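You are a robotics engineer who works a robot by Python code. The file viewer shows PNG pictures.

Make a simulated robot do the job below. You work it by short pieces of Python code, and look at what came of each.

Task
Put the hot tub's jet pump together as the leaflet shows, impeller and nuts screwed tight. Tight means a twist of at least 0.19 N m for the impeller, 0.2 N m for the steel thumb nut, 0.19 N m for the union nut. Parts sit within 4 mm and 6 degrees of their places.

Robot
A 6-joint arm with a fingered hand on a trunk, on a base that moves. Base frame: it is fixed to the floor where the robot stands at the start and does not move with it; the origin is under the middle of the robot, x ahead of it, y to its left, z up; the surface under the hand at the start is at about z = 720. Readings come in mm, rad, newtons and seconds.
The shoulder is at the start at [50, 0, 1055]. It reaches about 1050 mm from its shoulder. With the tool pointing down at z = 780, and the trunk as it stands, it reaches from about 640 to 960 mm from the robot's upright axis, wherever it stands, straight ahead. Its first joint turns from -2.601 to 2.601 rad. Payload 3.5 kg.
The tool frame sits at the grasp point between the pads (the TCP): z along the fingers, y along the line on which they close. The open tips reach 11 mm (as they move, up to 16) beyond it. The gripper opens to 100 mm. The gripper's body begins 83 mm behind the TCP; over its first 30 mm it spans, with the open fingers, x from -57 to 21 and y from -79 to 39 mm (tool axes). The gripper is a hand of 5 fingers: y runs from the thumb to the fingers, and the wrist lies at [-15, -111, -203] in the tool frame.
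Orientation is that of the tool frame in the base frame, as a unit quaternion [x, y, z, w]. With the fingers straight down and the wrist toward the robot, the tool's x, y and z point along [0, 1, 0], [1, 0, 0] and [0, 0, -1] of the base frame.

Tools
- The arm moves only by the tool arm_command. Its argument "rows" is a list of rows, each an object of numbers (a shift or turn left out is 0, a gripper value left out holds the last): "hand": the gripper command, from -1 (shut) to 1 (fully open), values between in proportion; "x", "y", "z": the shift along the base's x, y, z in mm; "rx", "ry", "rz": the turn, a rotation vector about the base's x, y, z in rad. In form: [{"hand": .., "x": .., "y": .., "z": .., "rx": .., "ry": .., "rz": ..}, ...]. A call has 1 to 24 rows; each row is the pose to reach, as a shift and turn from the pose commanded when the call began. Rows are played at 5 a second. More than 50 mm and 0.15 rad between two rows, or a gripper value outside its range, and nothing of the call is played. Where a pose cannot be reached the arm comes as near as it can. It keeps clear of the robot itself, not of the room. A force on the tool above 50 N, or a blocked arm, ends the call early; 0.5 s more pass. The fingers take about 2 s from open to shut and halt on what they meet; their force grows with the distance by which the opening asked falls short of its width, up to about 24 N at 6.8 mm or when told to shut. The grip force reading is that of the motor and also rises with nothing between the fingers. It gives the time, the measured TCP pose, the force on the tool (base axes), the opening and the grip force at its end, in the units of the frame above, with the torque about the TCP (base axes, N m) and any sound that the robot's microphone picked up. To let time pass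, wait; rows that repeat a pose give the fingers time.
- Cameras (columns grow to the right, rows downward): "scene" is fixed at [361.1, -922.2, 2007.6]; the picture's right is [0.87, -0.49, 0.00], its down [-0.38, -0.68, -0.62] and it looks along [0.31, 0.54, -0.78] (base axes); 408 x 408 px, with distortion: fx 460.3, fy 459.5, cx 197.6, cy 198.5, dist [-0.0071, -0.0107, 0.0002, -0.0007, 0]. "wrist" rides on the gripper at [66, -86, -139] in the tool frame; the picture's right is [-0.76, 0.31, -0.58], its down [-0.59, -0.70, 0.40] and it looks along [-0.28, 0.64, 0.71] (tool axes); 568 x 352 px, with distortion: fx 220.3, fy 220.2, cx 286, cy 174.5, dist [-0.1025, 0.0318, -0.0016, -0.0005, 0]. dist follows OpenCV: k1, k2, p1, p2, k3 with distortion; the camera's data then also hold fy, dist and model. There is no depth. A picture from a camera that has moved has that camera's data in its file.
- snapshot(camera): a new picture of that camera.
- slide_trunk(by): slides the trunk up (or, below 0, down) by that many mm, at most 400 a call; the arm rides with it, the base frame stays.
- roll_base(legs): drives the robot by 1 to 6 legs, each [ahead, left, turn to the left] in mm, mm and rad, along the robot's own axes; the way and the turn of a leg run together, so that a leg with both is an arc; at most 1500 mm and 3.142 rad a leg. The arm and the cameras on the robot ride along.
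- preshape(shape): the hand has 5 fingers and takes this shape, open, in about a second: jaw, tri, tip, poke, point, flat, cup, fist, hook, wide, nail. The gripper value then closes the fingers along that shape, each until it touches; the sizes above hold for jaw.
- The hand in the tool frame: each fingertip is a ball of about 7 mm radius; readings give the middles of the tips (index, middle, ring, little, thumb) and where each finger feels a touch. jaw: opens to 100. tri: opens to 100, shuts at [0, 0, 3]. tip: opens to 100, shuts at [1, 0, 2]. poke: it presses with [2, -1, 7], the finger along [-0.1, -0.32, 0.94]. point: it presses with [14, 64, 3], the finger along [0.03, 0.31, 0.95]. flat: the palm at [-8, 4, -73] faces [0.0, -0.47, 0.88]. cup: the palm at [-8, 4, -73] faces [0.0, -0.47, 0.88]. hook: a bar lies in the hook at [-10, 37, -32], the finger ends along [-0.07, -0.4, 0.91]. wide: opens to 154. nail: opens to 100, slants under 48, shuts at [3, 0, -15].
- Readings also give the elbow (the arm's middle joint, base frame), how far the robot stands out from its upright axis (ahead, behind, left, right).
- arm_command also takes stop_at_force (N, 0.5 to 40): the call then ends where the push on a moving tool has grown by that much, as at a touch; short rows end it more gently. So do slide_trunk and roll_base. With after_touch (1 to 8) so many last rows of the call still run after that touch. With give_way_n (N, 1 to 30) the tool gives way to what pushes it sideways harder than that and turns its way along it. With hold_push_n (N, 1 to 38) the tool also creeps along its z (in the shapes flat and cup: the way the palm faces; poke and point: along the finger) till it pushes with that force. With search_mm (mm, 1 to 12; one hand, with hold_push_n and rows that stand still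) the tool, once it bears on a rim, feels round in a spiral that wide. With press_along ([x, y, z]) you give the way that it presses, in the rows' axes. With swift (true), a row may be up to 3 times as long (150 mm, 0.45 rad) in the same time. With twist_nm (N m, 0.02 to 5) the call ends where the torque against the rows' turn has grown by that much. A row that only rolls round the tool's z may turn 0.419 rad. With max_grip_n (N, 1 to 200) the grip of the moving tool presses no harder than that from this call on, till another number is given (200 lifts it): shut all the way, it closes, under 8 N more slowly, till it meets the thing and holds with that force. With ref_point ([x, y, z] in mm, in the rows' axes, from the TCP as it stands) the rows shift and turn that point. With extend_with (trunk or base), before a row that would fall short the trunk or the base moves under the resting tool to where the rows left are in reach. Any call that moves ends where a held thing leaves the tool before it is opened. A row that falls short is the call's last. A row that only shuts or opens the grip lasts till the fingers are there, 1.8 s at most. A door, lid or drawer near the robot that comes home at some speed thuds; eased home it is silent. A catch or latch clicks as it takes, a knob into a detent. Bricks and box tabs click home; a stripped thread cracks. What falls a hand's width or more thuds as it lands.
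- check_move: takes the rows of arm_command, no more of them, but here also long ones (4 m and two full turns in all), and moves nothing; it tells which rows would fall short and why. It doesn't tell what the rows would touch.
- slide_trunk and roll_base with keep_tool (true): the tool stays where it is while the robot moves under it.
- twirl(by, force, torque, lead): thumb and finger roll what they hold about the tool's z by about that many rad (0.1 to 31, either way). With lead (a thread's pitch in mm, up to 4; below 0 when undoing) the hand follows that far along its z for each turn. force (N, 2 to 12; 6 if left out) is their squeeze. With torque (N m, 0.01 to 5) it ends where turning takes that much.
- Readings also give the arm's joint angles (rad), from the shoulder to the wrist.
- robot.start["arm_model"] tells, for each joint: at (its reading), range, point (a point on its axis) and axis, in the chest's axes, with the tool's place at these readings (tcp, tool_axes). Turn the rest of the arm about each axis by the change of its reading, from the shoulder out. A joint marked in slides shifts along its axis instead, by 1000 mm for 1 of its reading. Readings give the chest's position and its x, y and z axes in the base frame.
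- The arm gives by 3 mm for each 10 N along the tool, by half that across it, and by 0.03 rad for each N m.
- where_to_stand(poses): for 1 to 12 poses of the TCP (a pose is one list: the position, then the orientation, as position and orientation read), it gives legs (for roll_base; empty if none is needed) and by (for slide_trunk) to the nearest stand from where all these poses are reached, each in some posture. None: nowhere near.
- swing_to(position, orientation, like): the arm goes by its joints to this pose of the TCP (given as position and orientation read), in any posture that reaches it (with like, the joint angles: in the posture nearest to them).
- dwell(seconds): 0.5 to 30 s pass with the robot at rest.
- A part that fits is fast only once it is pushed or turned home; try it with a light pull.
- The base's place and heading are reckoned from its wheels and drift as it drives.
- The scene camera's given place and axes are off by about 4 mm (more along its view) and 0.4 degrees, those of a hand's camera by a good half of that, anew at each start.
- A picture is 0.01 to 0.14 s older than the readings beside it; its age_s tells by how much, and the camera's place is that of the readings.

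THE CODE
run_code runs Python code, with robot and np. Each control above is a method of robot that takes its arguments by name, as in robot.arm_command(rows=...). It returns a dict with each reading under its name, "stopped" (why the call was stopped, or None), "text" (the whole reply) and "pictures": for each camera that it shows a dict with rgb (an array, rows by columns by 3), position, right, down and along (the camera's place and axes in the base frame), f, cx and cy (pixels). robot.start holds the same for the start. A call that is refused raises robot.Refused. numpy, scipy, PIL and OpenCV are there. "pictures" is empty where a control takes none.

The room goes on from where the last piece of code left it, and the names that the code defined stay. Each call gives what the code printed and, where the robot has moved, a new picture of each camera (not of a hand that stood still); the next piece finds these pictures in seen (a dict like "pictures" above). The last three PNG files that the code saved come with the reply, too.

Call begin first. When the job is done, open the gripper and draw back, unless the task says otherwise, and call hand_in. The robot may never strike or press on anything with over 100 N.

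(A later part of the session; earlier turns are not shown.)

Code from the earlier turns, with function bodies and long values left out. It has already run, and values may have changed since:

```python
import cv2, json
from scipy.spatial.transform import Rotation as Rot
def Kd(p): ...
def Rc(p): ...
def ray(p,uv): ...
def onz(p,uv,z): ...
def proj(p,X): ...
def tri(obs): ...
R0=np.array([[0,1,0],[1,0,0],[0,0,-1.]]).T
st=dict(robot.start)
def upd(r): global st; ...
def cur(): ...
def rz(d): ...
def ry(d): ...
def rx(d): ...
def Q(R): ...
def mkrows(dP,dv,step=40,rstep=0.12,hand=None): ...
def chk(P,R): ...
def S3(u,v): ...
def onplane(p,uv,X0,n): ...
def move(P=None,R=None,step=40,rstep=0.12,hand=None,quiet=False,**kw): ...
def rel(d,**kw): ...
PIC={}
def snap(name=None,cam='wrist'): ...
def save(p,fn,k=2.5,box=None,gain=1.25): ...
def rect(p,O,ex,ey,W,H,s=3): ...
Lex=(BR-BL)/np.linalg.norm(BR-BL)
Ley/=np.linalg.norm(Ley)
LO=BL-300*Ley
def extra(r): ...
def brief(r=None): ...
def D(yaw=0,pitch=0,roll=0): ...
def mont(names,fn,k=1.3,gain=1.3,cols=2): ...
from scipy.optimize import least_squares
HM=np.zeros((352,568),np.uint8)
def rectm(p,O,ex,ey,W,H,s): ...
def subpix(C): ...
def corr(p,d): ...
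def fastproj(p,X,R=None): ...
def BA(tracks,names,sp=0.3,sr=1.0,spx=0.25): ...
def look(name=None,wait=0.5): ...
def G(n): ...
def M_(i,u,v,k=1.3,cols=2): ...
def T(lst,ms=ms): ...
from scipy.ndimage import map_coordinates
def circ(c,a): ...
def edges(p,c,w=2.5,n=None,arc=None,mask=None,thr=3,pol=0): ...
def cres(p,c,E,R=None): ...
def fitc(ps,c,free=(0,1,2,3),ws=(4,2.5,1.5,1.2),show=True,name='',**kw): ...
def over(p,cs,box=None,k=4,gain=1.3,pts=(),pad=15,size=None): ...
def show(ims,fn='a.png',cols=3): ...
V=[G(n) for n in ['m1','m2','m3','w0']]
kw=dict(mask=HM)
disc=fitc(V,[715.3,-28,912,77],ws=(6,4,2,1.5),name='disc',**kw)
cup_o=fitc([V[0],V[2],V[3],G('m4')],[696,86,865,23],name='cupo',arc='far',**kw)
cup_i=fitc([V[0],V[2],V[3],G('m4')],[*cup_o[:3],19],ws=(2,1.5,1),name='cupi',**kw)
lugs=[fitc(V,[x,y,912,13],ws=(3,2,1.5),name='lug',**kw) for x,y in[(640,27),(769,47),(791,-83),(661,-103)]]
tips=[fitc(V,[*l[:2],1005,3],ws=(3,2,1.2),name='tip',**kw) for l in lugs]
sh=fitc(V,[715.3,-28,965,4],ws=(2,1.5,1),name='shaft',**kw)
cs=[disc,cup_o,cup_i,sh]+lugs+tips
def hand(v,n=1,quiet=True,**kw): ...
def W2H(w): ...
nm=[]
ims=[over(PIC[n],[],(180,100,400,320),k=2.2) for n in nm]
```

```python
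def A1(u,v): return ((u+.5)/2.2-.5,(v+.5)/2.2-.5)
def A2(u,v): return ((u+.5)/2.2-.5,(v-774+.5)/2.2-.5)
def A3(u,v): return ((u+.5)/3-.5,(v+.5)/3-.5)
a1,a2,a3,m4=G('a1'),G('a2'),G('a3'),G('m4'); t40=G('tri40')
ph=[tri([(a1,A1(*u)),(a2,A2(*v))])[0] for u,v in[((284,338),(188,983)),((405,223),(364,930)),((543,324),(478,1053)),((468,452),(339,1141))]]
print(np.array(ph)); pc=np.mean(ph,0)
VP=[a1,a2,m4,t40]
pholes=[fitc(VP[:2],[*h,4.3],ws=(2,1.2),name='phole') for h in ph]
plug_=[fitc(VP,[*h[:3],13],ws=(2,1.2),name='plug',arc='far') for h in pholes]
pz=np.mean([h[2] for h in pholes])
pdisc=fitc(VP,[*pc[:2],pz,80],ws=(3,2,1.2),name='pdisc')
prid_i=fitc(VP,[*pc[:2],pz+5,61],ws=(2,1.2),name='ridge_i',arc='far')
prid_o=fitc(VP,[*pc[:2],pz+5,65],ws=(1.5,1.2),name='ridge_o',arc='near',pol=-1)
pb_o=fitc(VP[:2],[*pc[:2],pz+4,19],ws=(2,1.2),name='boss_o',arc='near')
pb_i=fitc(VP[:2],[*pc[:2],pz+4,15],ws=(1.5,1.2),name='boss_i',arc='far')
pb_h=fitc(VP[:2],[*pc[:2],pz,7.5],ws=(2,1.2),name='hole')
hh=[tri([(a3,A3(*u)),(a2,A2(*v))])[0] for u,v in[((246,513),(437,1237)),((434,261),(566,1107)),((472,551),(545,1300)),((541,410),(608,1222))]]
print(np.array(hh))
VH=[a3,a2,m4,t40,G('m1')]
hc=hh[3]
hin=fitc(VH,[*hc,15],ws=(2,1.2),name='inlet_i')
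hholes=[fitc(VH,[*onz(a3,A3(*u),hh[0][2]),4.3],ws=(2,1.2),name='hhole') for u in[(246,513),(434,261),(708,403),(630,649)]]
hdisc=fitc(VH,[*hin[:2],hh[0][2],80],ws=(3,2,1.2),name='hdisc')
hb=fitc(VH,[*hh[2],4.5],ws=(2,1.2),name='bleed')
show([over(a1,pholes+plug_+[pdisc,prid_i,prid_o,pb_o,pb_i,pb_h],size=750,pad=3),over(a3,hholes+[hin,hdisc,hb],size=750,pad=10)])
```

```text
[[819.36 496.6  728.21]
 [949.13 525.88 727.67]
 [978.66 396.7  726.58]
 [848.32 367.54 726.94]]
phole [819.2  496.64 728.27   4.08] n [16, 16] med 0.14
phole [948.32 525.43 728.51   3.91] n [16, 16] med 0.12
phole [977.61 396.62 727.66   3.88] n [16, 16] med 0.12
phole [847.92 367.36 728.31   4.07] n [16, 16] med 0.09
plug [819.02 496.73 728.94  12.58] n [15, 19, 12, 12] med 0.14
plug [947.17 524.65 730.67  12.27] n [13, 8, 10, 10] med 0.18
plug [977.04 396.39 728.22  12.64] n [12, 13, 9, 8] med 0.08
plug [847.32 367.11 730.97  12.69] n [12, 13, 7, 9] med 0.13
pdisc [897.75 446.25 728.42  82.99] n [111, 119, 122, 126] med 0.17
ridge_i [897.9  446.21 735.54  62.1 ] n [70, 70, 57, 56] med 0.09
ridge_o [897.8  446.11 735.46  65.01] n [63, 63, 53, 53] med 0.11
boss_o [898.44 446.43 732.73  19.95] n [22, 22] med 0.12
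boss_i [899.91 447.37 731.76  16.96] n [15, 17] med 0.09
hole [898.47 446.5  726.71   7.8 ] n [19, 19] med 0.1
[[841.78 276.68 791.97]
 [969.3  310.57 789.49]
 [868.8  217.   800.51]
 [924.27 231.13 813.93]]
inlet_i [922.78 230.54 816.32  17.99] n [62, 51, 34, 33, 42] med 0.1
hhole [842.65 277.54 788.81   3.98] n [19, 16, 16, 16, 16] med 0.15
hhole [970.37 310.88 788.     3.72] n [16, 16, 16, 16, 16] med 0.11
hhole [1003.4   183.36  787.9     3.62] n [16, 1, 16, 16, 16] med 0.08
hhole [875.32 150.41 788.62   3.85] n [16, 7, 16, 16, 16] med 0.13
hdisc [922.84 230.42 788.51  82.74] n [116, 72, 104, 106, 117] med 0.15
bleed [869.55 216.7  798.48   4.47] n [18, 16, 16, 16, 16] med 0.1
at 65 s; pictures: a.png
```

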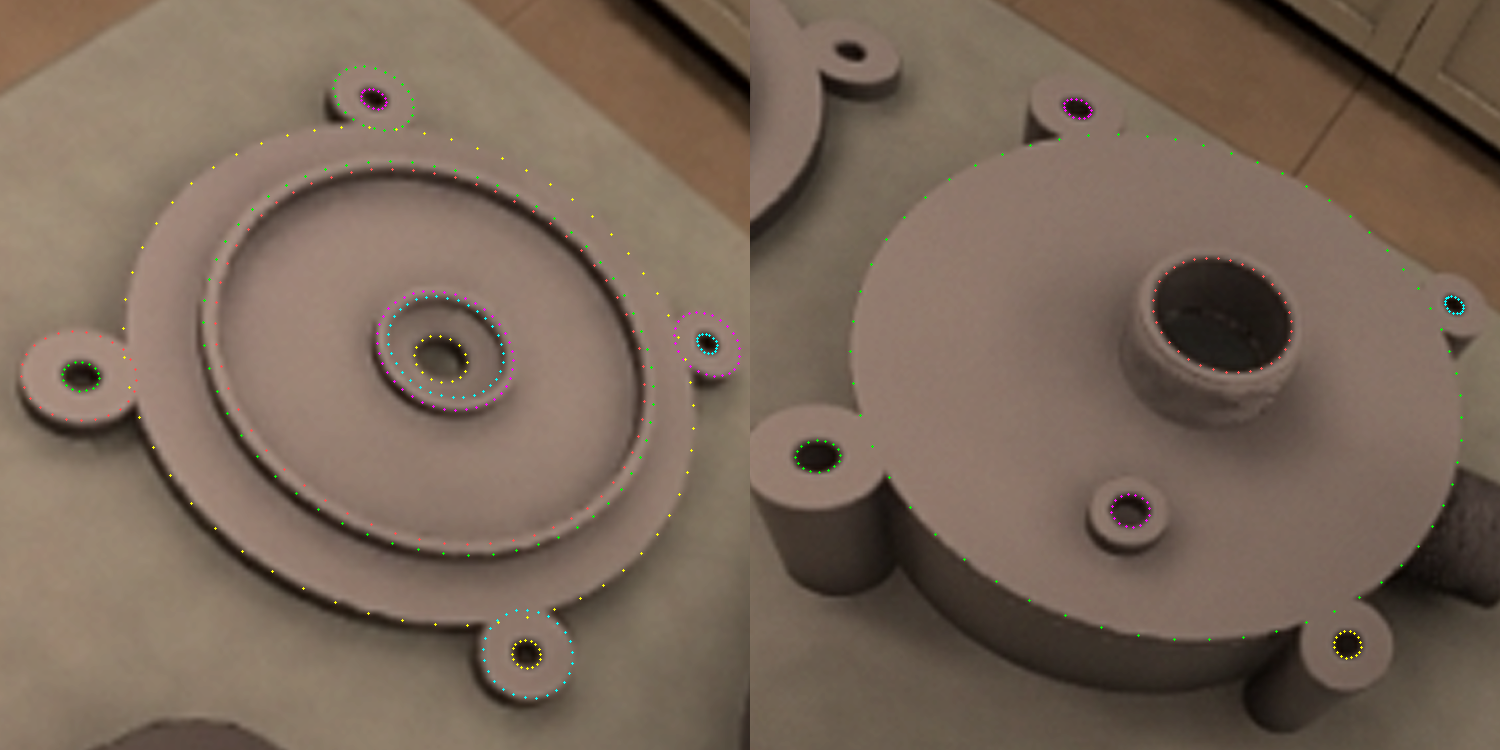

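```python
r1,r2,r3,r4=G('r1'),G('r2'),G('r3'),G('r4b');rs=['r1','r2','r3','r4b']
def TT(l): return T(l,rs)[0]
seat=TT([(0,198,256),(3,909,657)]);sl=TT([(0,354,320),(1,977,243),(2,265,675),(3,1080,667)])
wr=TT([(1,1000,322),(2,319,728),(3,1109,718)]);br=TT([(0,413,410),(1,1081,327),(2,374,704)])
pl=TT([(0,283,293),(1,837,226),(2,156,716),(3,1009,663)]);im_=TT([(0,109,407),(3,918,803)])
print(seat,sl,wr,br,pl,im_)
VR=[r1,r2,r3,r4,G('l4')]
c_seat=[fitc([r1,r4,G('l4')],[*seat,r],name='seat',ws=(2,1.2),arc=a) for r,a in((7,None),(16,'far'))]
c_sl=[fitc([r2,r3,r4],[*sl,r],name='sling',ws=(2,1.2),arc=a) for r,a in((6,None),(18,'far'))]
c_wr=[fitc([r2,r3,r4],[*wr,r],name='wear',ws=(2,1.2),arc=a) for r,a in((17,'near'),(22,'far'))]
c_br=[fitc([r1,r2,r3],[*br,r],name='blue',ws=(2,1.2),arc=a,mask=HM) for r,a in((14,'near'),(21,'far'))]
c_pl=[fitc(VR,[*pl,10],name='plug',ws=(2,1.2))]
c_im=[fitc([r1,r4],[*im_,12.5],name='imp_i',ws=(2,1.2)),fitc([r1,r4],[*im_,16],name='imp_o',ws=(2,1.2),arc='far'),fitc([r1,r4,G('m1')],[*im_[:2],745,55],name='imp_d',ws=(5,3,1.2),arc='far')]
un=tri([(a1,A1(325,532)),(a2,A2(126,1155))])[0];tp=tri([(a1,A1(141,429)),(m4,M_(3,778,598))])[0]
c_un=[fitc([a1,a2,m4,t40],[*un,r],name='union',ws=(2,1.2),arc=a) for r,a in((18,None),(28,'far'))]
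c_tp=[fitc([a1,m4,t40],[*tp,r],name='tail',ws=(2,1.2),arc=a) for r,a in((12.5,None),(17,'far'))]+[fitc([a1,m4,t40],[*tp[:2],724,23],name='tailfl',ws=(2,1.2),arc='near')]
c_or=[fitc([m4,t40,a2,a3,G('m3'),G('w0')],[724,240,735,r],name='oring',ws=w,pol=0) for r,w in((72,(3,2,1.2)),(66,(2,1.2)))]
show([over(r4,c_seat,size=360,pad=8),over(r2,c_sl,size=360,pad=8),over(r2,c_wr,size=360,pad=8),over(r3,c_br,size=360,pad=8),over(r2,c_pl,size=360,pad=25),over(r4,c_im,size=360,pad=8),over(a2,c_un,size=360,pad=12),over(m4,c_tp,size=360,pad=8),over(t40,c_or,size=360,pad=8),over(a2,[[1021,10,750,20]],size=360),over(a2,[[870,23,730,20]],size=360),over(r2,[[993,-526,730,15]],size=360,pad=10)],cols=4)
```

```text
[ 806.19 -219.25  730.17] [ 841.46 -411.55  725.12] [ 771.63 -448.41  727.82] [ 778.19 -531.1   732.54] [ 814.19 -310.53  745.16] [ 674.7  -243.21  751.51]
seat [ 807.36 -219.57  727.3     7.41] n [24, 25, 32] med 0.17
seat [ 807.47 -219.57  727.63   16.19] n [26, 28, 36] med 0.14
sling [ 841.16 -411.54  722.79    5.03] n [16, 12, 11] med 0.22
sling [ 839.7  -410.45  730.28   20.42] n [13, 9, 20] med 0.08
wear [ 770.67 -448.28  732.88   18.48] n [29, 24, 18] med 0.16
wear [ 774.34 -450.83  720.63   22.87] n [15, 24, 19] med 0.18
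blue [ 779.2  -531.93  733.58   14.27] n [15, 12, 9] med 0.15
blue [ 782.52 -546.82  707.98   25.  ] n [16, 12, 2] med 0.07
plug [ 813.24 -310.9   747.68    8.61] n [26, 43, 40, 21, 35] med 0.24
imp_i [ 674.69 -243.76  745.87   13.66] n [77, 62] med 0.16
imp_o [ 674.63 -243.82  747.31   16.94] n [49, 37] med 0.15
imp_d [ 674.9  -243.55  738.89   51.03] n [17, 70, 36] med 0.17
union [753.1  392.45 744.1   18.3 ] n [61, 83, 47, 45] med 0.21
union [753.32 392.77 742.31  28.53] n [55, 65, 36, 36] med 0.18
tail [733.84 485.   752.4   13.28] n [62, 20, 34] med 0.2
tail [734.19 486.14 749.    17.33] n [40, 21, 10] med 0.11
tailfl [734.21 493.69 710.22  22.69] n [23, 24, 7] med 0.2
oring [722.09 239.19 732.38  70.16] n [111, 110, 36, 20, 93, 89] med 0.42
oring [723.64 239.93 735.54  66.64] n [72, 74, 52, 43, 67, 66] med 0.44
at 65 s; pictures: a.png
```

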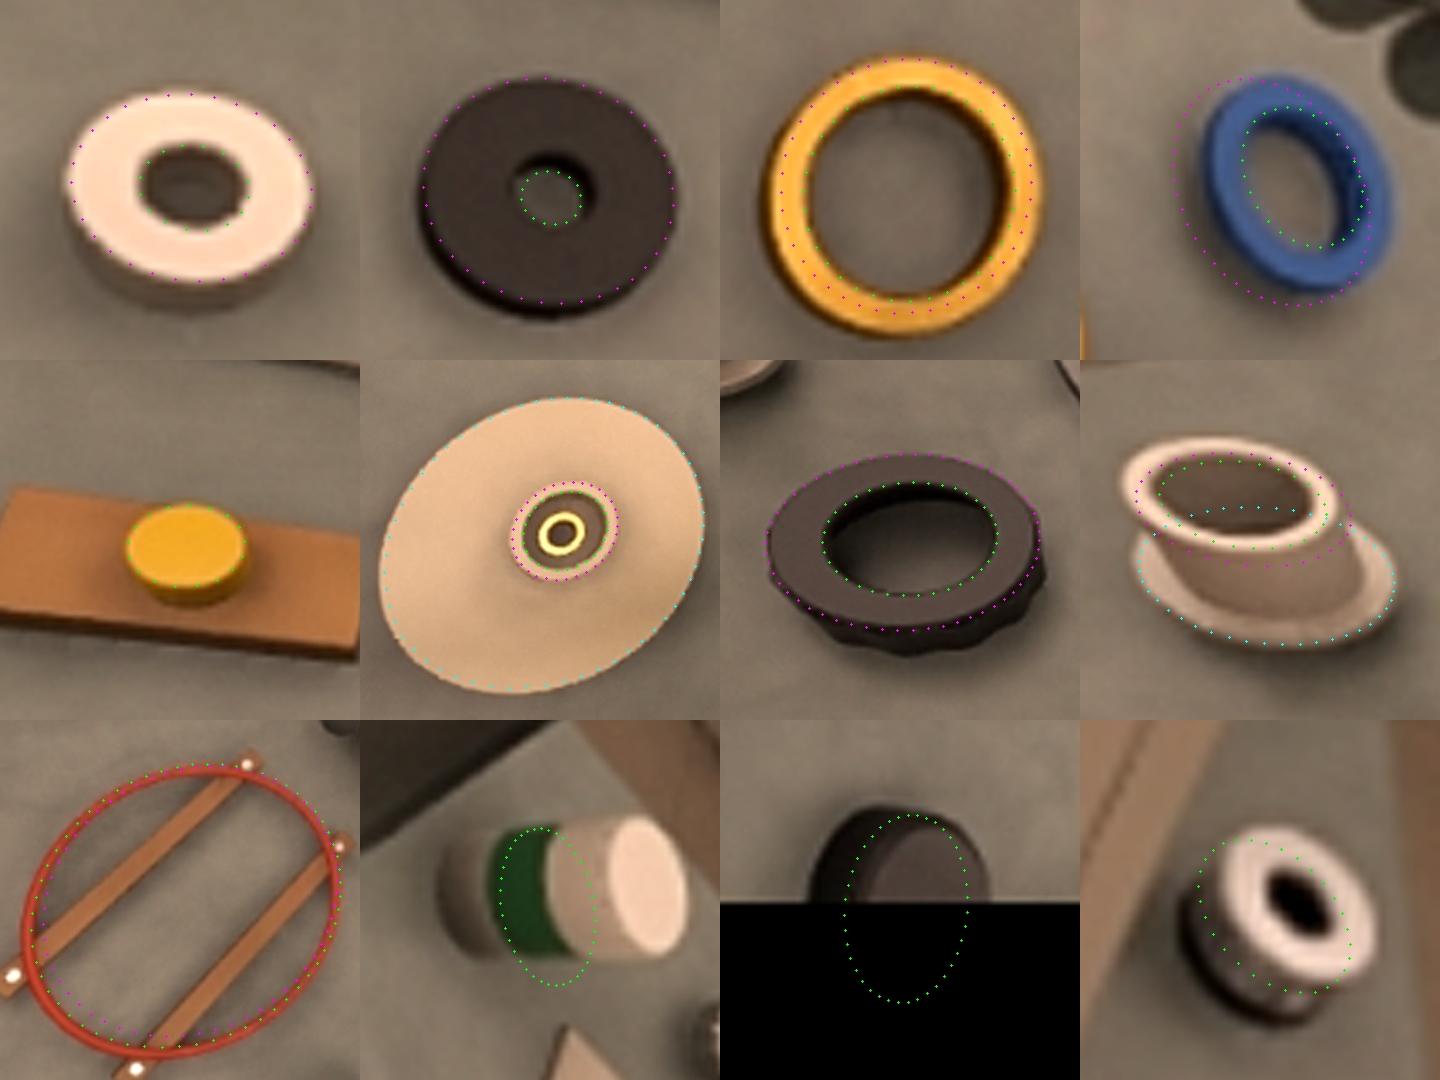

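```python
def seg(a,b,r,n=5): return [(*(np.array(a)+(np.array(b)-np.array(a))*t),r) for t in np.linspace(0,1,n)]
def handsph(w=50):
    h=w/2+7
    S=seg((8,30,-85),(8,max(h+5,30),-40),11,3)+seg((8,max(h+5,30),-40),(8,h+2,-12),9,3)
    S+=seg((-10,30,-85),(-9,max(h+5,30),-40),11,3)+seg((-9,max(h+5,30),-40),(-9,h+2,-12),9,3)
    S+=seg((5,-50,-95),(5,-h-16,-40),19,4)+seg((3,-h-14,-35),(0,-h-8,-16),11,2)
    S+=seg((-28,28,-82),(-28,22,-42),11,3)+seg((-28,22,-42),(-24,-16,-41),10,3)
    S+=seg((-47,22,-85),(-44,16,-52),11,3)+seg((-44,16,-52),(-33,-16,-49),10,3)
    for x in(-35,-15,0): S+=seg((x,17,-98),(x,-57,-105),22,4)
    S+=seg((-15,-60,-135),(-15,-111,-203),47,4)+[(-15,-111,-203,62),(66,-90,-145,22)]
    return np.array(S,float)
MC=np.array([715.4,-27.6]);MA=9.0
def mpt(r,a): return MC+r*np.array([np.cos(np.radians(MA+a)),np.sin(np.radians(MA+a))])
OB={'motor':(*MC,720,906,84),'shaft':(*MC,900,970,6),'cup':(*mpt(112.5,90),800,865,24),'housing':(922.8,230.4,720,789,106),'inlet':(922.8,230.4,720,817,22),
    'capac':(1022,10,720,781,17),'plate':(898,446,720,736,106),'tail':(734,485,720,753,23),'union':(753,392,720,745,29),'imp':(675,-243.6,720,748,51),'tray':(612,400,720,745,85)}
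for i in range(4): OB[f'stud{i}']=(*mpt(93,45+90*i),890,1006,3.5);OB[f'lug{i}']=(*mpt(93,45+90*i),890,917,13)
def shoulder():
    return np.array(st['chest position'],float)+np.array(st['chest axes'][0])*49
def clear(P,R,w=50,sh=None,skip=(),top=3):
    sh=shoulder() if sh is None else np.array(sh,float)
    H=handsph(w);X=np.array(P)+H[:,:3]@R.T;rr=H[:,3];lab=['hand']*len(X)
    W=np.array(P)+R@[-15,-111,-203];L=np.linalg.norm(W-sh);u=(W-sh)/L
    ts=np.arange(0,L,30);X=np.vstack([X,sh+ts[:,None]*u]);rr=np.r_[rr,np.where(ts<400,90,62)];lab+=['arm']*len(ts)
    out=[]
    for k,(x,y,z0,z1,r) in OB.items():
        if k in skip: continue
        dr=np.hypot(X[:,0]-x,X[:,1]-y)-r;dz=np.maximum(X[:,2]-z1,z0-X[:,2])
        d=np.where((dr<0)&(dz<0),np.maximum(dr,dz),np.hypot(np.maximum(dr,0),np.maximum(dz,0)))-rr
        i=np.argmin(d);out.append((round(float(d[i])),k,lab[i]))
    a=np.clip((X-LO)@Lex,0,411);b=np.clip((X-LO)@Ley,0,300);d=np.linalg.norm(X-(LO+a[:,None]*Lex+b[:,None]*Ley),axis=1)-rr
    i=np.argmin(d);out.append((round(float(d[i])),'leaflet',lab[i]))
    if 'table' not in skip:
        d=np.where(X[:,0]>420,X[:,2]-720-rr,999);i=np.argmin(d);out.append((round(float(d[i])),'table',lab[i]))
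    ax=R@[0,.6025,.798]
    return sorted(out)[:top],'L',round(L),'wr',round(np.degrees(np.arccos(ax@u)))
def DT(yaw,tilt=0,pitch=0): return rz(yaw)@rx(-tilt)@ry(pitch)@R0   # tilt>0: the hand leans toward tool +x
print(DT(0,30)@[-15,-111,-203], clear(*cur(),60))
for yaw in(9,-10,-25):
  for tilt in(20,30,40): print('cup',yaw,tilt,clear([*mpt(112.5,90),870],DT(yaw,tilt),50,sh=(50,100,1055),skip=('cup',)))
for yaw in(-20,-45,-70):
  for tilt in(20,30):
    print('capac',yaw,tilt,clear([1022,10,772],DT(yaw,tilt),50,sh=(220,130,1100),skip=('capac',)))
    print('cap',yaw,tilt,clear([870,24,732],DT(yaw,tilt),55,sh=(220,130,1100),skip=('table',)))
cf=fitc([G('m1'),G('m3'),G('w0'),m4],[697.5,83.5,835,20],free=(2,),arc='far',ws=(6,4,2))
show([over(G(n),[cup_i,cf],size=400) for n in('m1','m3','m4')])
```

```text
[-111.     88.51  183.3 ] ([(21, 'stud0', 'hand'), (44, 'stud1', 'arm'), (57, 'lug0', 'hand')], 'L', 709, 'wr', 57)
cup 9 20 ([(12, 'motor', 'hand'), (25, 'stud1', 'hand'), (31, 'lug0', 'hand')], 'L', 530, 'wr', 52)
cup 9 30 ([(20, 'motor', 'hand'), (33, 'lug0', 'hand'), (37, 'lug1', 'hand')], 'L', 527, 'wr', 51)
cup 9 40 ([(25, 'motor', 'hand'), (35, 'lug0', 'hand'), (39, 'lug1', 'hand')], 'L', 527, 'wr', 51)
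cup -10 20 ([(6, 'motor', 'hand'), (25, 'lug0', 'hand'), (35, 'stud0', 'hand')], 'L', 551, 'wr', 61)
cup -10 30 ([(12, 'motor', 'hand'), (27, 'lug0', 'hand'), (36, 'stud0', 'hand')], 'L', 561, 'wr', 64)
cup -10 40 ([(14, 'motor', 'hand'), (28, 'lug0', 'hand'), (37, 'stud0', 'hand')], 'L', 572, 'wr', 67)
cup -25 20 ([(0, 'motor', 'hand'), (20, 'lug0', 'hand'), (30, 'stud0', 'hand')], 'L', 576, 'wr', 70)
cup -25 30 ([(3, 'motor', 'hand'), (22, 'lug0', 'hand'), (31, 'stud0', 'hand')], 'L', 595, 'wr', 75)
cup -25 40 ([(5, 'motor', 'hand'), (24, 'lug0', 'hand'), (34, 'stud0', 'hand')], 'L', 614, 'wr', 80)
capac -20 20 ([(-6, 'stud0', 'arm'), (4, 'stud1', 'arm'), (30, 'lug0', 'arm')], 'L', 729, 'wr', 52)
cap -20 20 ([(-6, 'lug0', 'hand'), (2, 'stud0', 'arm'), (9, 'motor', 'arm')], 'L', 590, 'wr', 47)
capac -20 30 ([(18, 'stud0', 'arm'), (18, 'stud1', 'arm'), (39, 'lug0', 'arm')], 'L', 742, 'wr', 56)
cap -20 30 ([(14, 'housing', 'hand'), (22, 'cup', 'arm'), (22, 'lug0', 'arm')], 'L', 605, 'wr', 53)
capac -45 20 ([(16, 'stud0', 'arm'), (18, 'stud1', 'arm'), (48, 'lug0', 'arm')], 'L', 774, 'wr', 69)
cap -45 20 ([(23, 'lug0', 'arm'), (25, 'stud1', 'arm'), (27, 'stud0', 'arm')], 'L', 635, 'wr', 65)
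capac -45 30 ([(28, 'stud1', 'arm'), (32, 'stud0', 'arm'), (49, 'table', 'hand')], 'L', 800, 'wr', 76)
cap -45 30 ([(14, 'housing', 'hand'), (14, 'inlet', 'hand'), (38, 'stud1', 'arm')], 'L', 661, 'wr', 73)
capac -70 20 ([(20, 'stud0', 'arm'), (21, 'stud1', 'arm'), (52, 'table', 'hand')], 'L', 827, 'wr', 86)
cap -70 20 ([(27, 'stud1', 'arm'), (31, 'housing', 'hand'), (31, 'lug0', 'arm')], 'L', 686, 'wr', 83)
capac -70 30 ([(25, 'stud1', 'arm'), (27, 'stud0', 'arm'), (49, 'table', 'hand')], 'L', 860, 'wr', 94)
cap -70 30 ([(14, 'housing', 'hand'), (33, 'stud1', 'arm'), (37, 'lug0', 'arm')], 'L', 720, 'wr', 91)
 [697.5   83.5  867.17  20.  ] n [36, 23, 30, 33] med 0.61
at 65 s; pictures: a.png
```

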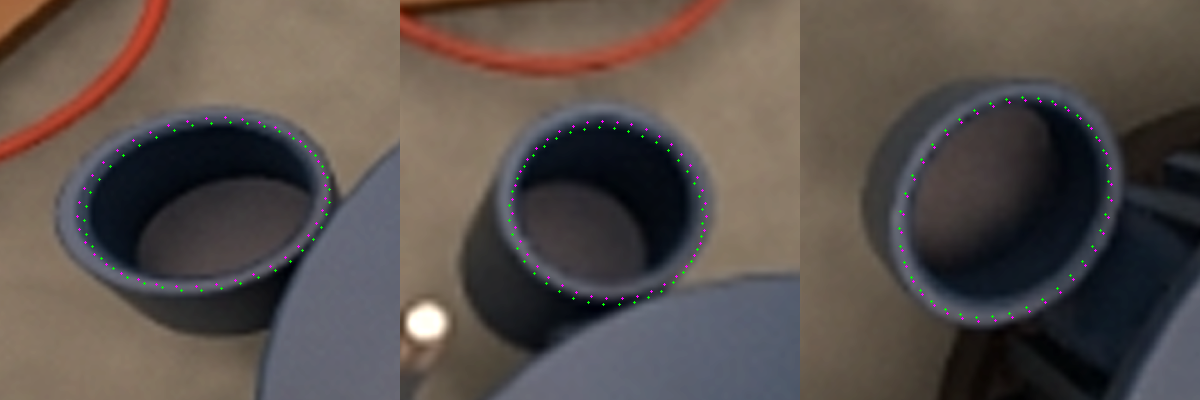

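```python
cf=fitc([G('m1'),G('m3'),G('w0'),m4],[697.5,83.5,820,20],free=(2,),arc='far',ws=(3,2,1.5),pol=-1)
def path_clear(P,R,w=50,skip=(),n=8):
    P0,Rr=cur();dv=Rot.from_matrix(R@Rr.T).as_rotvec();best=None
    for t in np.linspace(0,1,n+1)[1:]:
        c=clear(P0+(np.array(P)-P0)*t,Rot.from_rotvec(dv*t).as_matrix()@Rr,w,skip=skip,top=1)[0][0]
        if best is None or c[0]<best[0]: best=(*c,round(t,2))
    return best
def go(P,R=None,skip=(),margin=8,**kw):
    R=cur()[1] if R is None else R
    c=path_clear(P,R,st['gripper_width'],skip)
    if c[0]<margin: raise Exception(f'too near {c}')
    t=chk(P,R)['text']
    if not t.startswith('every row is in reach'): raise Exception('reach: '+t[:400])
    r=move(P,R,**kw)
    if r['stopped']: raise Exception('stopped')
    return r
def trunk(by,**kw):
    r=upd(robot.slide_trunk(by=float(by),**kw));brief(r);print('chest',r['chest position']);return r
def roll(*legs,**kw):
    r=upd(robot.roll_base(legs=[list(map(float,l)) for l in legs],**kw));brief(r);print('base',r['robot x, y, heading']);return r
go([860,170,980],D(0))
trunk(100)
roll((170,220,0))
```

```text
[697.5   83.5  820.57  20.  ] n [31, 20, 24, 10] med 0.49
t 66.0 P [860.4 171.6 979. ] ypr [ 0.1 -0.1 -0.2] F [0.2, 0.0, 0.2] M [0.03, 0.02, 0.0] w 59.8 g 0.0 
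t 67.8 P [ 860.2  170.7 1078.5] ypr [ 0.1 -0.1 -0.1] F [0.2, 0.1, -0.4] M [-0.02, -0.06, -0.02] w 59.8 g 0.2 
chest [0.9, 0.9, 1152.9]
t 70.0 P [1033.1  390.4 1079. ] ypr [ 0.   0.  -0.2] F [0.7, 0.9, 0.3] M [0.02, 0.0, 0.0] w 59.8 g 0.0 
base [171.6, 217.6, -0.002]
at 70 s; pictures: scene, wrist
```

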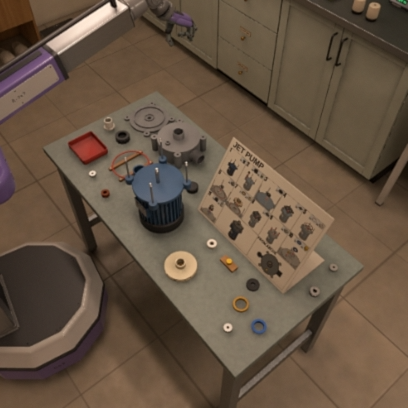

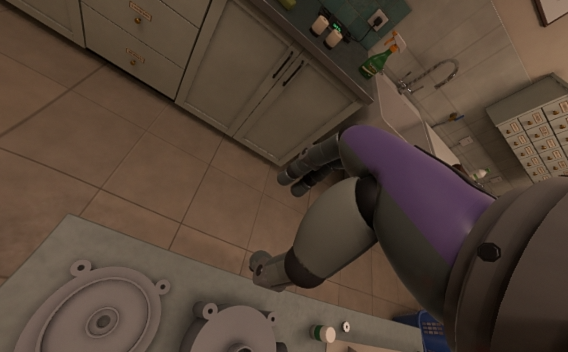

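```python
Rcap=DT(-25,25)
go([1000,90,950],Rcap)
go([960,60,870],Rcap);look('c1')
go([1022,10,830],Rcap);look('c2')
mont(['c1','c2'],'a.png',k=1.4)
```

```text
t 72.9 P [1000.7   88.8  951.7] ypr [-25.   -0.1 -24.8] F [1.5, -0.3, -0.1] M [0.01, -0.01, 0.02] w 59.8 g 0.1 
t 73.9 P [958.9  60.9 868. ] ypr [-25.1  -0.2 -24.9] F [0.2, -0.7, -0.1] M [0.02, 0.0, -0.03] w 59.8 g 0.0 
t 75.5 P [1020.    11.9  831.4] ypr [-25.2   0.2 -25.5] F [0.8, 0.1, 0.6] M [-0.02, 0.0, -0.01] w 59.8 g 0.0
at 76 s; pictures: scene, wrist, a.png
```

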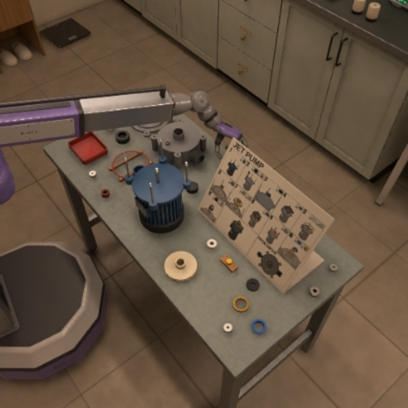

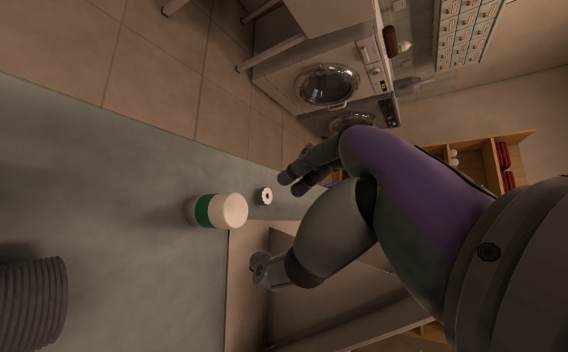

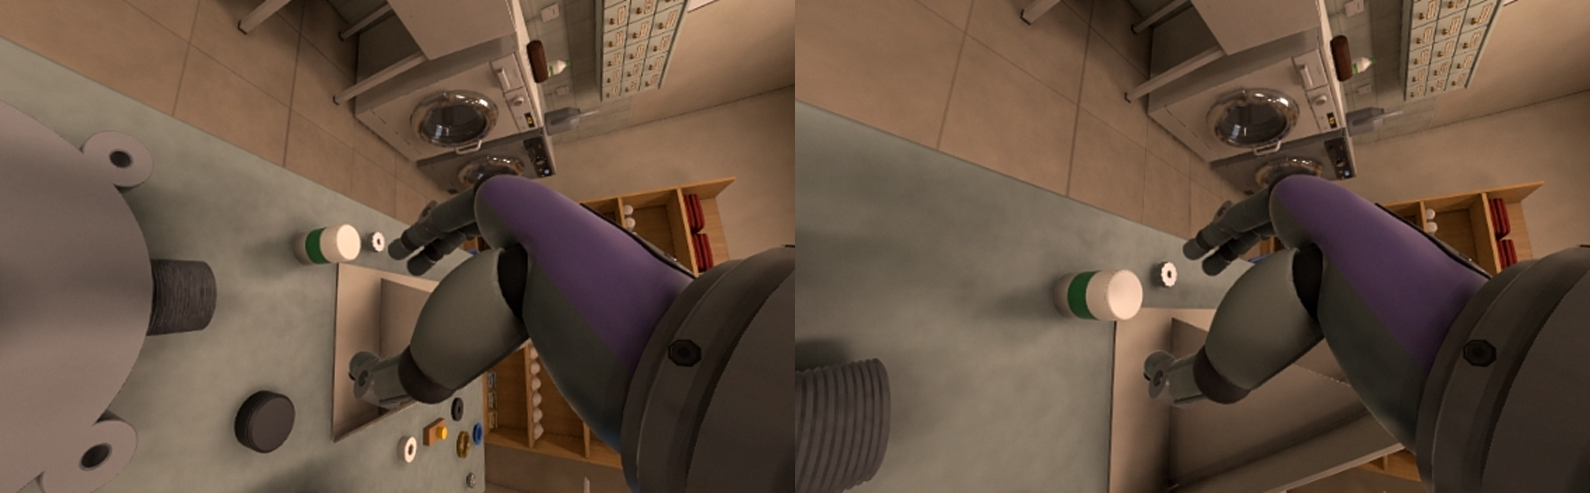

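```python
c1,c2=G('c1'),G('c2')
X=tri([(c1,M_(0,348,242,1.4)),(c2,M_(1,1124,294,1.4))]);print(X)
ct=fitc([c1,c2],[*X[0],16],ws=(2,1.2),name='capac top',arc='far')
ct2=fitc([c1,c2],[*X[0][:2],781,16],free=(0,1,3),ws=(2,1.2),name='capac top',pol=-1)
cb=fitc([c1,c2],[*ct2[:2],720,17],free=(0,1,3),ws=(2,1.2),name='capac bot',arc='near')
cpt=fitc([c1],[*onz(c1,M_(0,271,423,1.4),738),19],free=(0,1,3),ws=(2,1.2),name='cap top',arc='far')
cpb=fitc([c1],[*cpt[:2],720,20],free=(0,1,3),ws=(2,1.2),name='cap bot',arc='near')
for h in hholes[2:]: print(h,fitc([c1],[*onz(c1,M_(0,*((121,158) if h[0]>950 else (96,457)),1.4),788.3),4],free=(0,1,3),ws=(2,1.2),show=False))
show([over(c1,[ct2,cb],size=450,pad=8),over(c2,[ct2,cb],size=450,pad=8),over(c1,[cpt,cpb],size=450,pad=8,gain=2.2)])
```

```text
(array([1027.02,    8.33,  777.61]), [[0.3, 0.1], [-0.4, -0.1]])
capac top [1027.92    3.2   774.43   17.  ] n [16, 32] med 0.13
capac top [1026.61    9.61  781.     16.22] n [30, 62] med 0.22
capac bot [1026.79    7.04  720.     17.9 ] n [13, 25] med 0.21
cap top [870.19  20.75 738.    16.37] n [3] med 0.0
cap bot [873.08  26.3  720.    16.79] n [15] med 0.13
[1003.4   183.36  787.9     3.62] [1003.7   182.94  788.3     4.  ]
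[875.32 150.41 788.62   3.85] [877.02 150.23 788.3    3.99]
at 76 s; pictures: a.png
```

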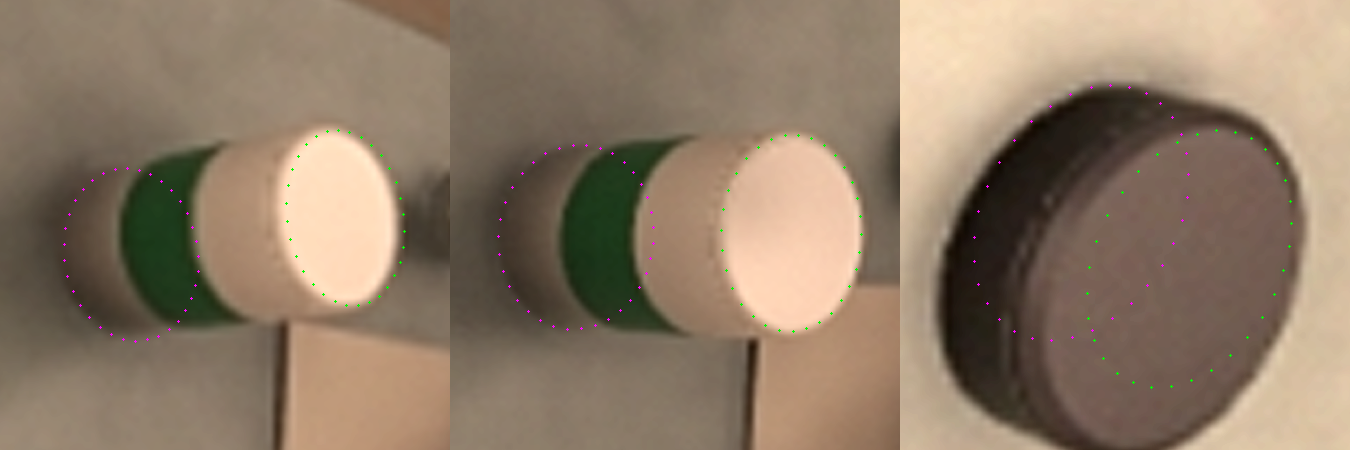

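```python
def silpts(p,c,n=None):
    # c=(x,y,z0,z1,r): returns (angle, t) of points on the outline
    x,y,z0,z1,r=c;o=np.array(p['position']);d=np.hypot(o[0]-x,o[1]-y);b=np.arctan2(o[1]-y,o[0]-x)
    al=np.arccos(min(1,r/d));sc=220/np.linalg.norm(o-[x,y,z1])
    m=int(np.clip(2*np.pi*r*sc/1.3,20,160));a=np.arange(m)*2*np.pi/m
    near=np.cos(a-b)>np.cos(al)
    A=list(a);Tt=list(np.where(near,0.,1.))
    if al>0.3:
        k=int((z1-z0)*sc*d/np.linalg.norm(o-[x,y,z1])/1.3)
        for t in (np.arange(k)+.5)/max(k,1):
            A+= [b+al,b-al];Tt+=[t,t]
    return np.array(A),np.array(Tt)
def cylX(c,A,Tt): return np.stack([c[0]+c[4]*np.cos(A),c[1]+c[4]*np.sin(A),c[2]+(c[3]-c[2])*Tt],-1)
def search(p,uv,nn,w,mask=None,thr=3,pol=0,chan=None):
    ts=np.arange(-w-.5,w+.51,.25);S=uv[:,None]+nn[:,None]*ts[None,:,None]
    im=cv2.GaussianBlur(p['rgb'].astype(np.float32),(0,0),.5)
    V=np.stack([map_coordinates(im[...,k],[S[...,1],S[...,0]],order=3,mode='nearest') for k in range(3)],-1)
    if chan is not None: V=(V@np.array(chan,float))[...,None]
    dV=(V[:,4:]-V[:,:-4]);g=np.linalg.norm(dV,axis=2);tt=ts[2:-2]
    if pol: g=g*(np.sign(dV.sum(2))==pol)
    ok=[];E=[];H,W=im.shape[:2]
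    for i in range(len(uv)):
        u,v=uv[i]
        if not(2<u<W-3 and 2<v<H-3) or (mask is not None and mask[int(v),int(u)]): continue
        j=int(np.argmax(g[i]))
        if j==0 or j==len(tt)-1 or g[i,j]<thr: continue
        d=(g[i,j-1]-g[i,j+1])/2/(g[i,j-1]-2*g[i,j]+g[i,j+1]-1e-9)
        ok.append(i);E.append(uv[i]+nn[i]*(tt[j]+.25*d))
    return np.array(ok,int),np.array(E).reshape(-1,2)
def fitcyl(ps,c,free=(0,1,3,4),ws=(4,2.5,1.5,1.2),name='',**kw):
    if isinstance(ps,dict): ps=[ps]
    c=np.array(c,float);free=list(free)
    for w in ws:
        Dd=[]
        for p in ps:
            A,Tt=silpts(p,c);uv=fastproj(p,cylX(c,A,Tt))
            t=np.where(((Tt==0)|(Tt==1))[:,None],fastproj(p,cylX(c,A+1e-3,Tt))-uv,fastproj(p,cylX(c,A,Tt+1e-3))-uv)
            t/=np.linalg.norm(t,axis=1,keepdims=True);nn=np.c_[t[:,1],-t[:,0]]
            nn*=np.sign(((uv-uv.mean(0))*nn).sum(1))[:,None]
            ok,E=search(p,uv,nn,w,**kw);Dd.append((p,A[ok],Tt[ok],E,nn[ok]))
        def f(x):
            d=c.copy();d[free]=x
            return np.concatenate([((fastproj(p,cylX(d,A,Tt))-E)*nn).sum(1) for p,A,Tt,E,nn in Dd]+[(x-c[free])*.03])
        r=least_squares(f,c[free],loss='cauchy',f_scale=.15*w+.1);c[free]=r.x
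    print(name,c,'n',[len(d[1]) for d in Dd],'med',np.median(np.abs(r.fun)).round(2))
    return c
def cc(c): return [[c[0],c[1],c[3],c[4]],[c[0],c[1],c[2],c[4]]]
capa=fitcyl([c1,c2],[1026.8,7.3,720,779,17.5],name='capac',ws=(2,1.5,1.2))
cap=fitcyl([c1],[869,23,720,736,21],name='cap',pol=1)
cap0=fitcyl([G('m2'),G('m4'),a1,t40],[869,23,720,736,21],name='cap(old views)',pol=1)
show([over(c1,cc(capa),size=450,pad=8),over(c2,cc(capa),size=450,pad=8),over(c1,cc(cap),size=450,pad=8,gain=2.2)])
```

```text
capac [1026.57    7.91  720.    778.31   17.2 ] n [78, 123] med 0.32
cap [867.51  24.4  720.   738.45  22.43] n [91] med 0.04
cap(old views) [868.26  24.35 720.   738.78  22.31] n [29, 50, 58, 49] med 0.19
at 76 s; pictures: a.png
```

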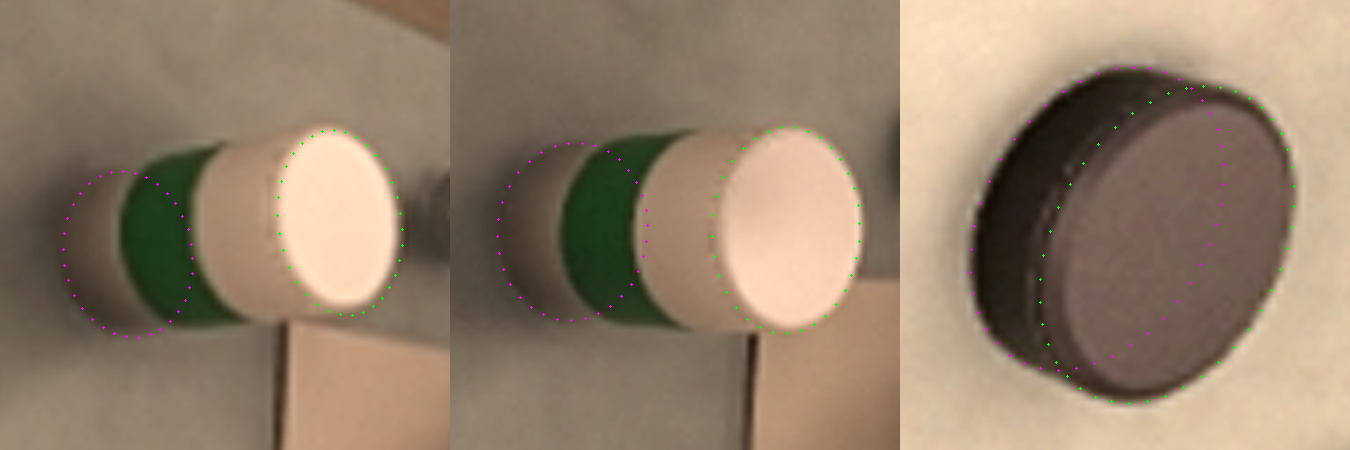

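```python
def fine(P,R=None,tol=0.45,n=3,**kw):
    R=cur()[1] if R is None else R
    for i in range(n):
        P0,Rr=cur();dv=Rot.from_matrix(R@Rr.T).as_rotvec()
        if np.linalg.norm(P-P0)<tol and np.linalg.norm(dv)<0.005: break
        move(P,R,quiet=True,**kw);upd(robot.dwell(seconds=0.5))
    brief()
def tips(): 
    P,R=cur();return P+np.array(st['fingertips'])@R.T
Pg=np.array([1026.6,7.5,770.5])-Rcap@[0,0,3.5]
go(Pg+[0,0,35],Rcap,skip=('capac',));fine(Pg+[0,0,35],Rcap)
rel([0,0,-35],step=10,stop_at_force=3)
fine(Pg,Rcap)
look('c3')
r=hand(-1,3,quiet=False,max_grip_n=10);print(r['fingertips']);print(tips())
look('c4')
show([over(G(n),cc(capa),(200,140,360,300),k=3.5) for n in('c3','c4')])
```

```text
t 76.7 P [1027.1    7.4  808.6] ypr [-25.1   0.2 -25.1] F [0.2, 0.4, -0.1] M [-0.01, -0.03, -0.02] w 59.8 g 0.0 
t 80.0 P [1026.4    8.   809.7] ypr [-24.7  -0.1 -25.3] F [-0.2, 0.3, 0.4] M [-0.03, 0.0, -0.01] w 59.8 g 0.1 mean force: [0.18, -0.07, -0.05]
t 81.8 P [1028.1    6.9  774.3] ypr [-24.7  -0.1 -25.3] F [0.1, 0.3, 0.6] M [0.04, 0.0, 0.04] w 59.8 g 0.2 
t 85.0 P [1027.2    9.6  773.9] ypr [-25.2  -0.1 -24.8] F [-0.1, 0.4, 0.5] M [0.03, -0.02, -0.01] w 59.8 g 0.1 mean force: [-0.12, 0.08, 0.05]
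t 87.9 P [1027.3    9.7  773.7] ypr [-25.2  -0.1 -24.8] F [0.2, 0.4, -0.5] M [0.01, -0.04, 0.04] w 28.9 g 10.5 mean force: [-0.04, -0.02, 0.0] | touch: [[7.5, 15.3, 3.4], [-6.9, 12.5, 3.2], -, -, [0.5, -19.2, 1.3]]
[[8.2, 20.0, 3.8], [-8.1, 18.9, 3.6], [-23.8, -18.2, -48.0], [-30.6, -17.8, -57.1], [1.0, -25.3, 1.4]]
[[1047.9     6.46  766.85]
 [1040.62   -6.37  773.87]
 [1010.12   16.19  827.22]
 [1009.46   13.91  838.33]
 [1004.55   20.77  771.96]]
at 88 s; pictures: scene, wrist, a.png
```

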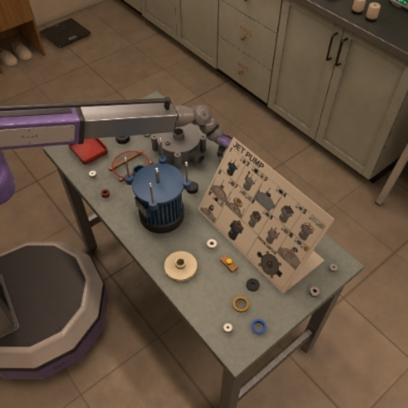

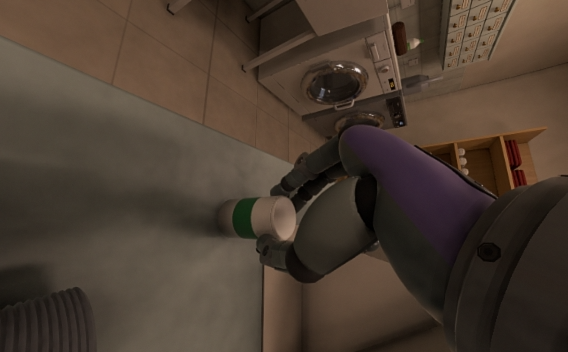

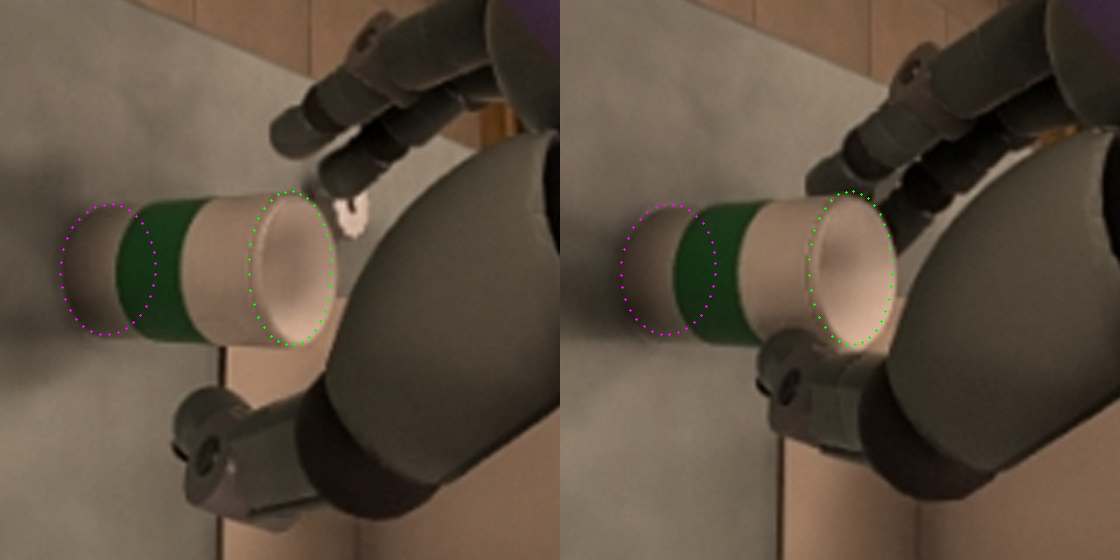

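```python
def inhand(X):
    P,R=cur();return R.T@(np.array(X,float)-P)
c4=G('c4');ch=fitcyl([c4],capa,free=(0,1),ws=(2,1.5),name='in grip')
capB=inhand([ch[0],ch[1],720]);capT=inhand([ch[0],ch[1],779]);print(capB,capT)
OB.pop('capac')
hand(-1,1,max_grip_n=14)
rel([0,0,30],step=10);rel([0,0,120])
go([1000,130,1000],DT(0,25))
go([900,260,1000],DT(9,25))
roll((-160,0,0))
go([700,150,980],DT(9,25));look('c5')
save(PIC['c5'],'a.png',3,(60,60,400,352))
```

```text
in grip [1026.24    6.59  720.    778.31   17.2 ] n [148] med 0.31
[19.71  0.21 50.16] [-5.06  0.34 -3.39]
t 90.0 P [1027.1    8.1  804.2] ypr [-25.1  -0.1 -24.8] F [0.2, 0.8, -0.3] M [-0.03, -0.01, -0.02] w 25.4 g 13.6 touch: [[7.7, 14.3, 3.2], [-7.2, 13.2, 4.6], -, -, [0.7, -19.0, 3.4]]
t 91.1 P [1027.1    8.7  925.3] ypr [-25.3  -0.  -24.8] F [-0.4, 0.4, -0.8] M [0.01, -0.02, -0.01] w 25.4 g 13.3 touch: [[7.9, 15.2, 4.1], [-7.2, 13.4, 3.9], -, -, [1.2, -18.5, 3.2]]
t 92.5 P [1001.1  130.3 1000.3] ypr [  0.   -0.1 -25.2] F [-0.2, -0.2, -1.5] M [0.01, -0.02, 0.01] w 24.5 g 13.9 touch: [[7.8, 14.3, 3.8], [-6.4, 12.5, 3.9], -, -, [1.1, -18.5, 2.9]]
t 94.0 P [896.9 259.2 998.8] ypr [  8.9  -0.2 -25.2] F [-0.1, -0.7, -2.1] M [0.04, -0.01, 0.01] w 24.5 g 14.0 touch: [[8.1, 14.8, 4.0], [-7.3, 12.8, 3.6], -, -, [1.4, -19.7, 3.5]]
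t 95.5 P [738.2 258.3 997.8] ypr [  8.9  -0.1 -24.8] F [0.1, 0.5, -0.6] M [-0.01, 0.02, 0.0] w 24.5 g 14.1 touch: [[8.4, 14.3, 3.7], [-7.6, 13.7, 4.3], -, -, [0.5, -19.0, 3.2]]
base [8.2, 216.4, -0.008]
t 96.6 P [699.5 149.5 981.4] ypr [  8.9  -0.2 -24.9] F [-0.3, 0.5, -0.5] M [-0.03, -0.03, 0.02] w 24.3 g 14.2 touch: [[7.9, 15.2, 4.5], [-7.2, 13.6, 4.4], -, -, [0.9, -19.1, 3.1]]
at 97 s; pictures: scene, wrist, a.png
```

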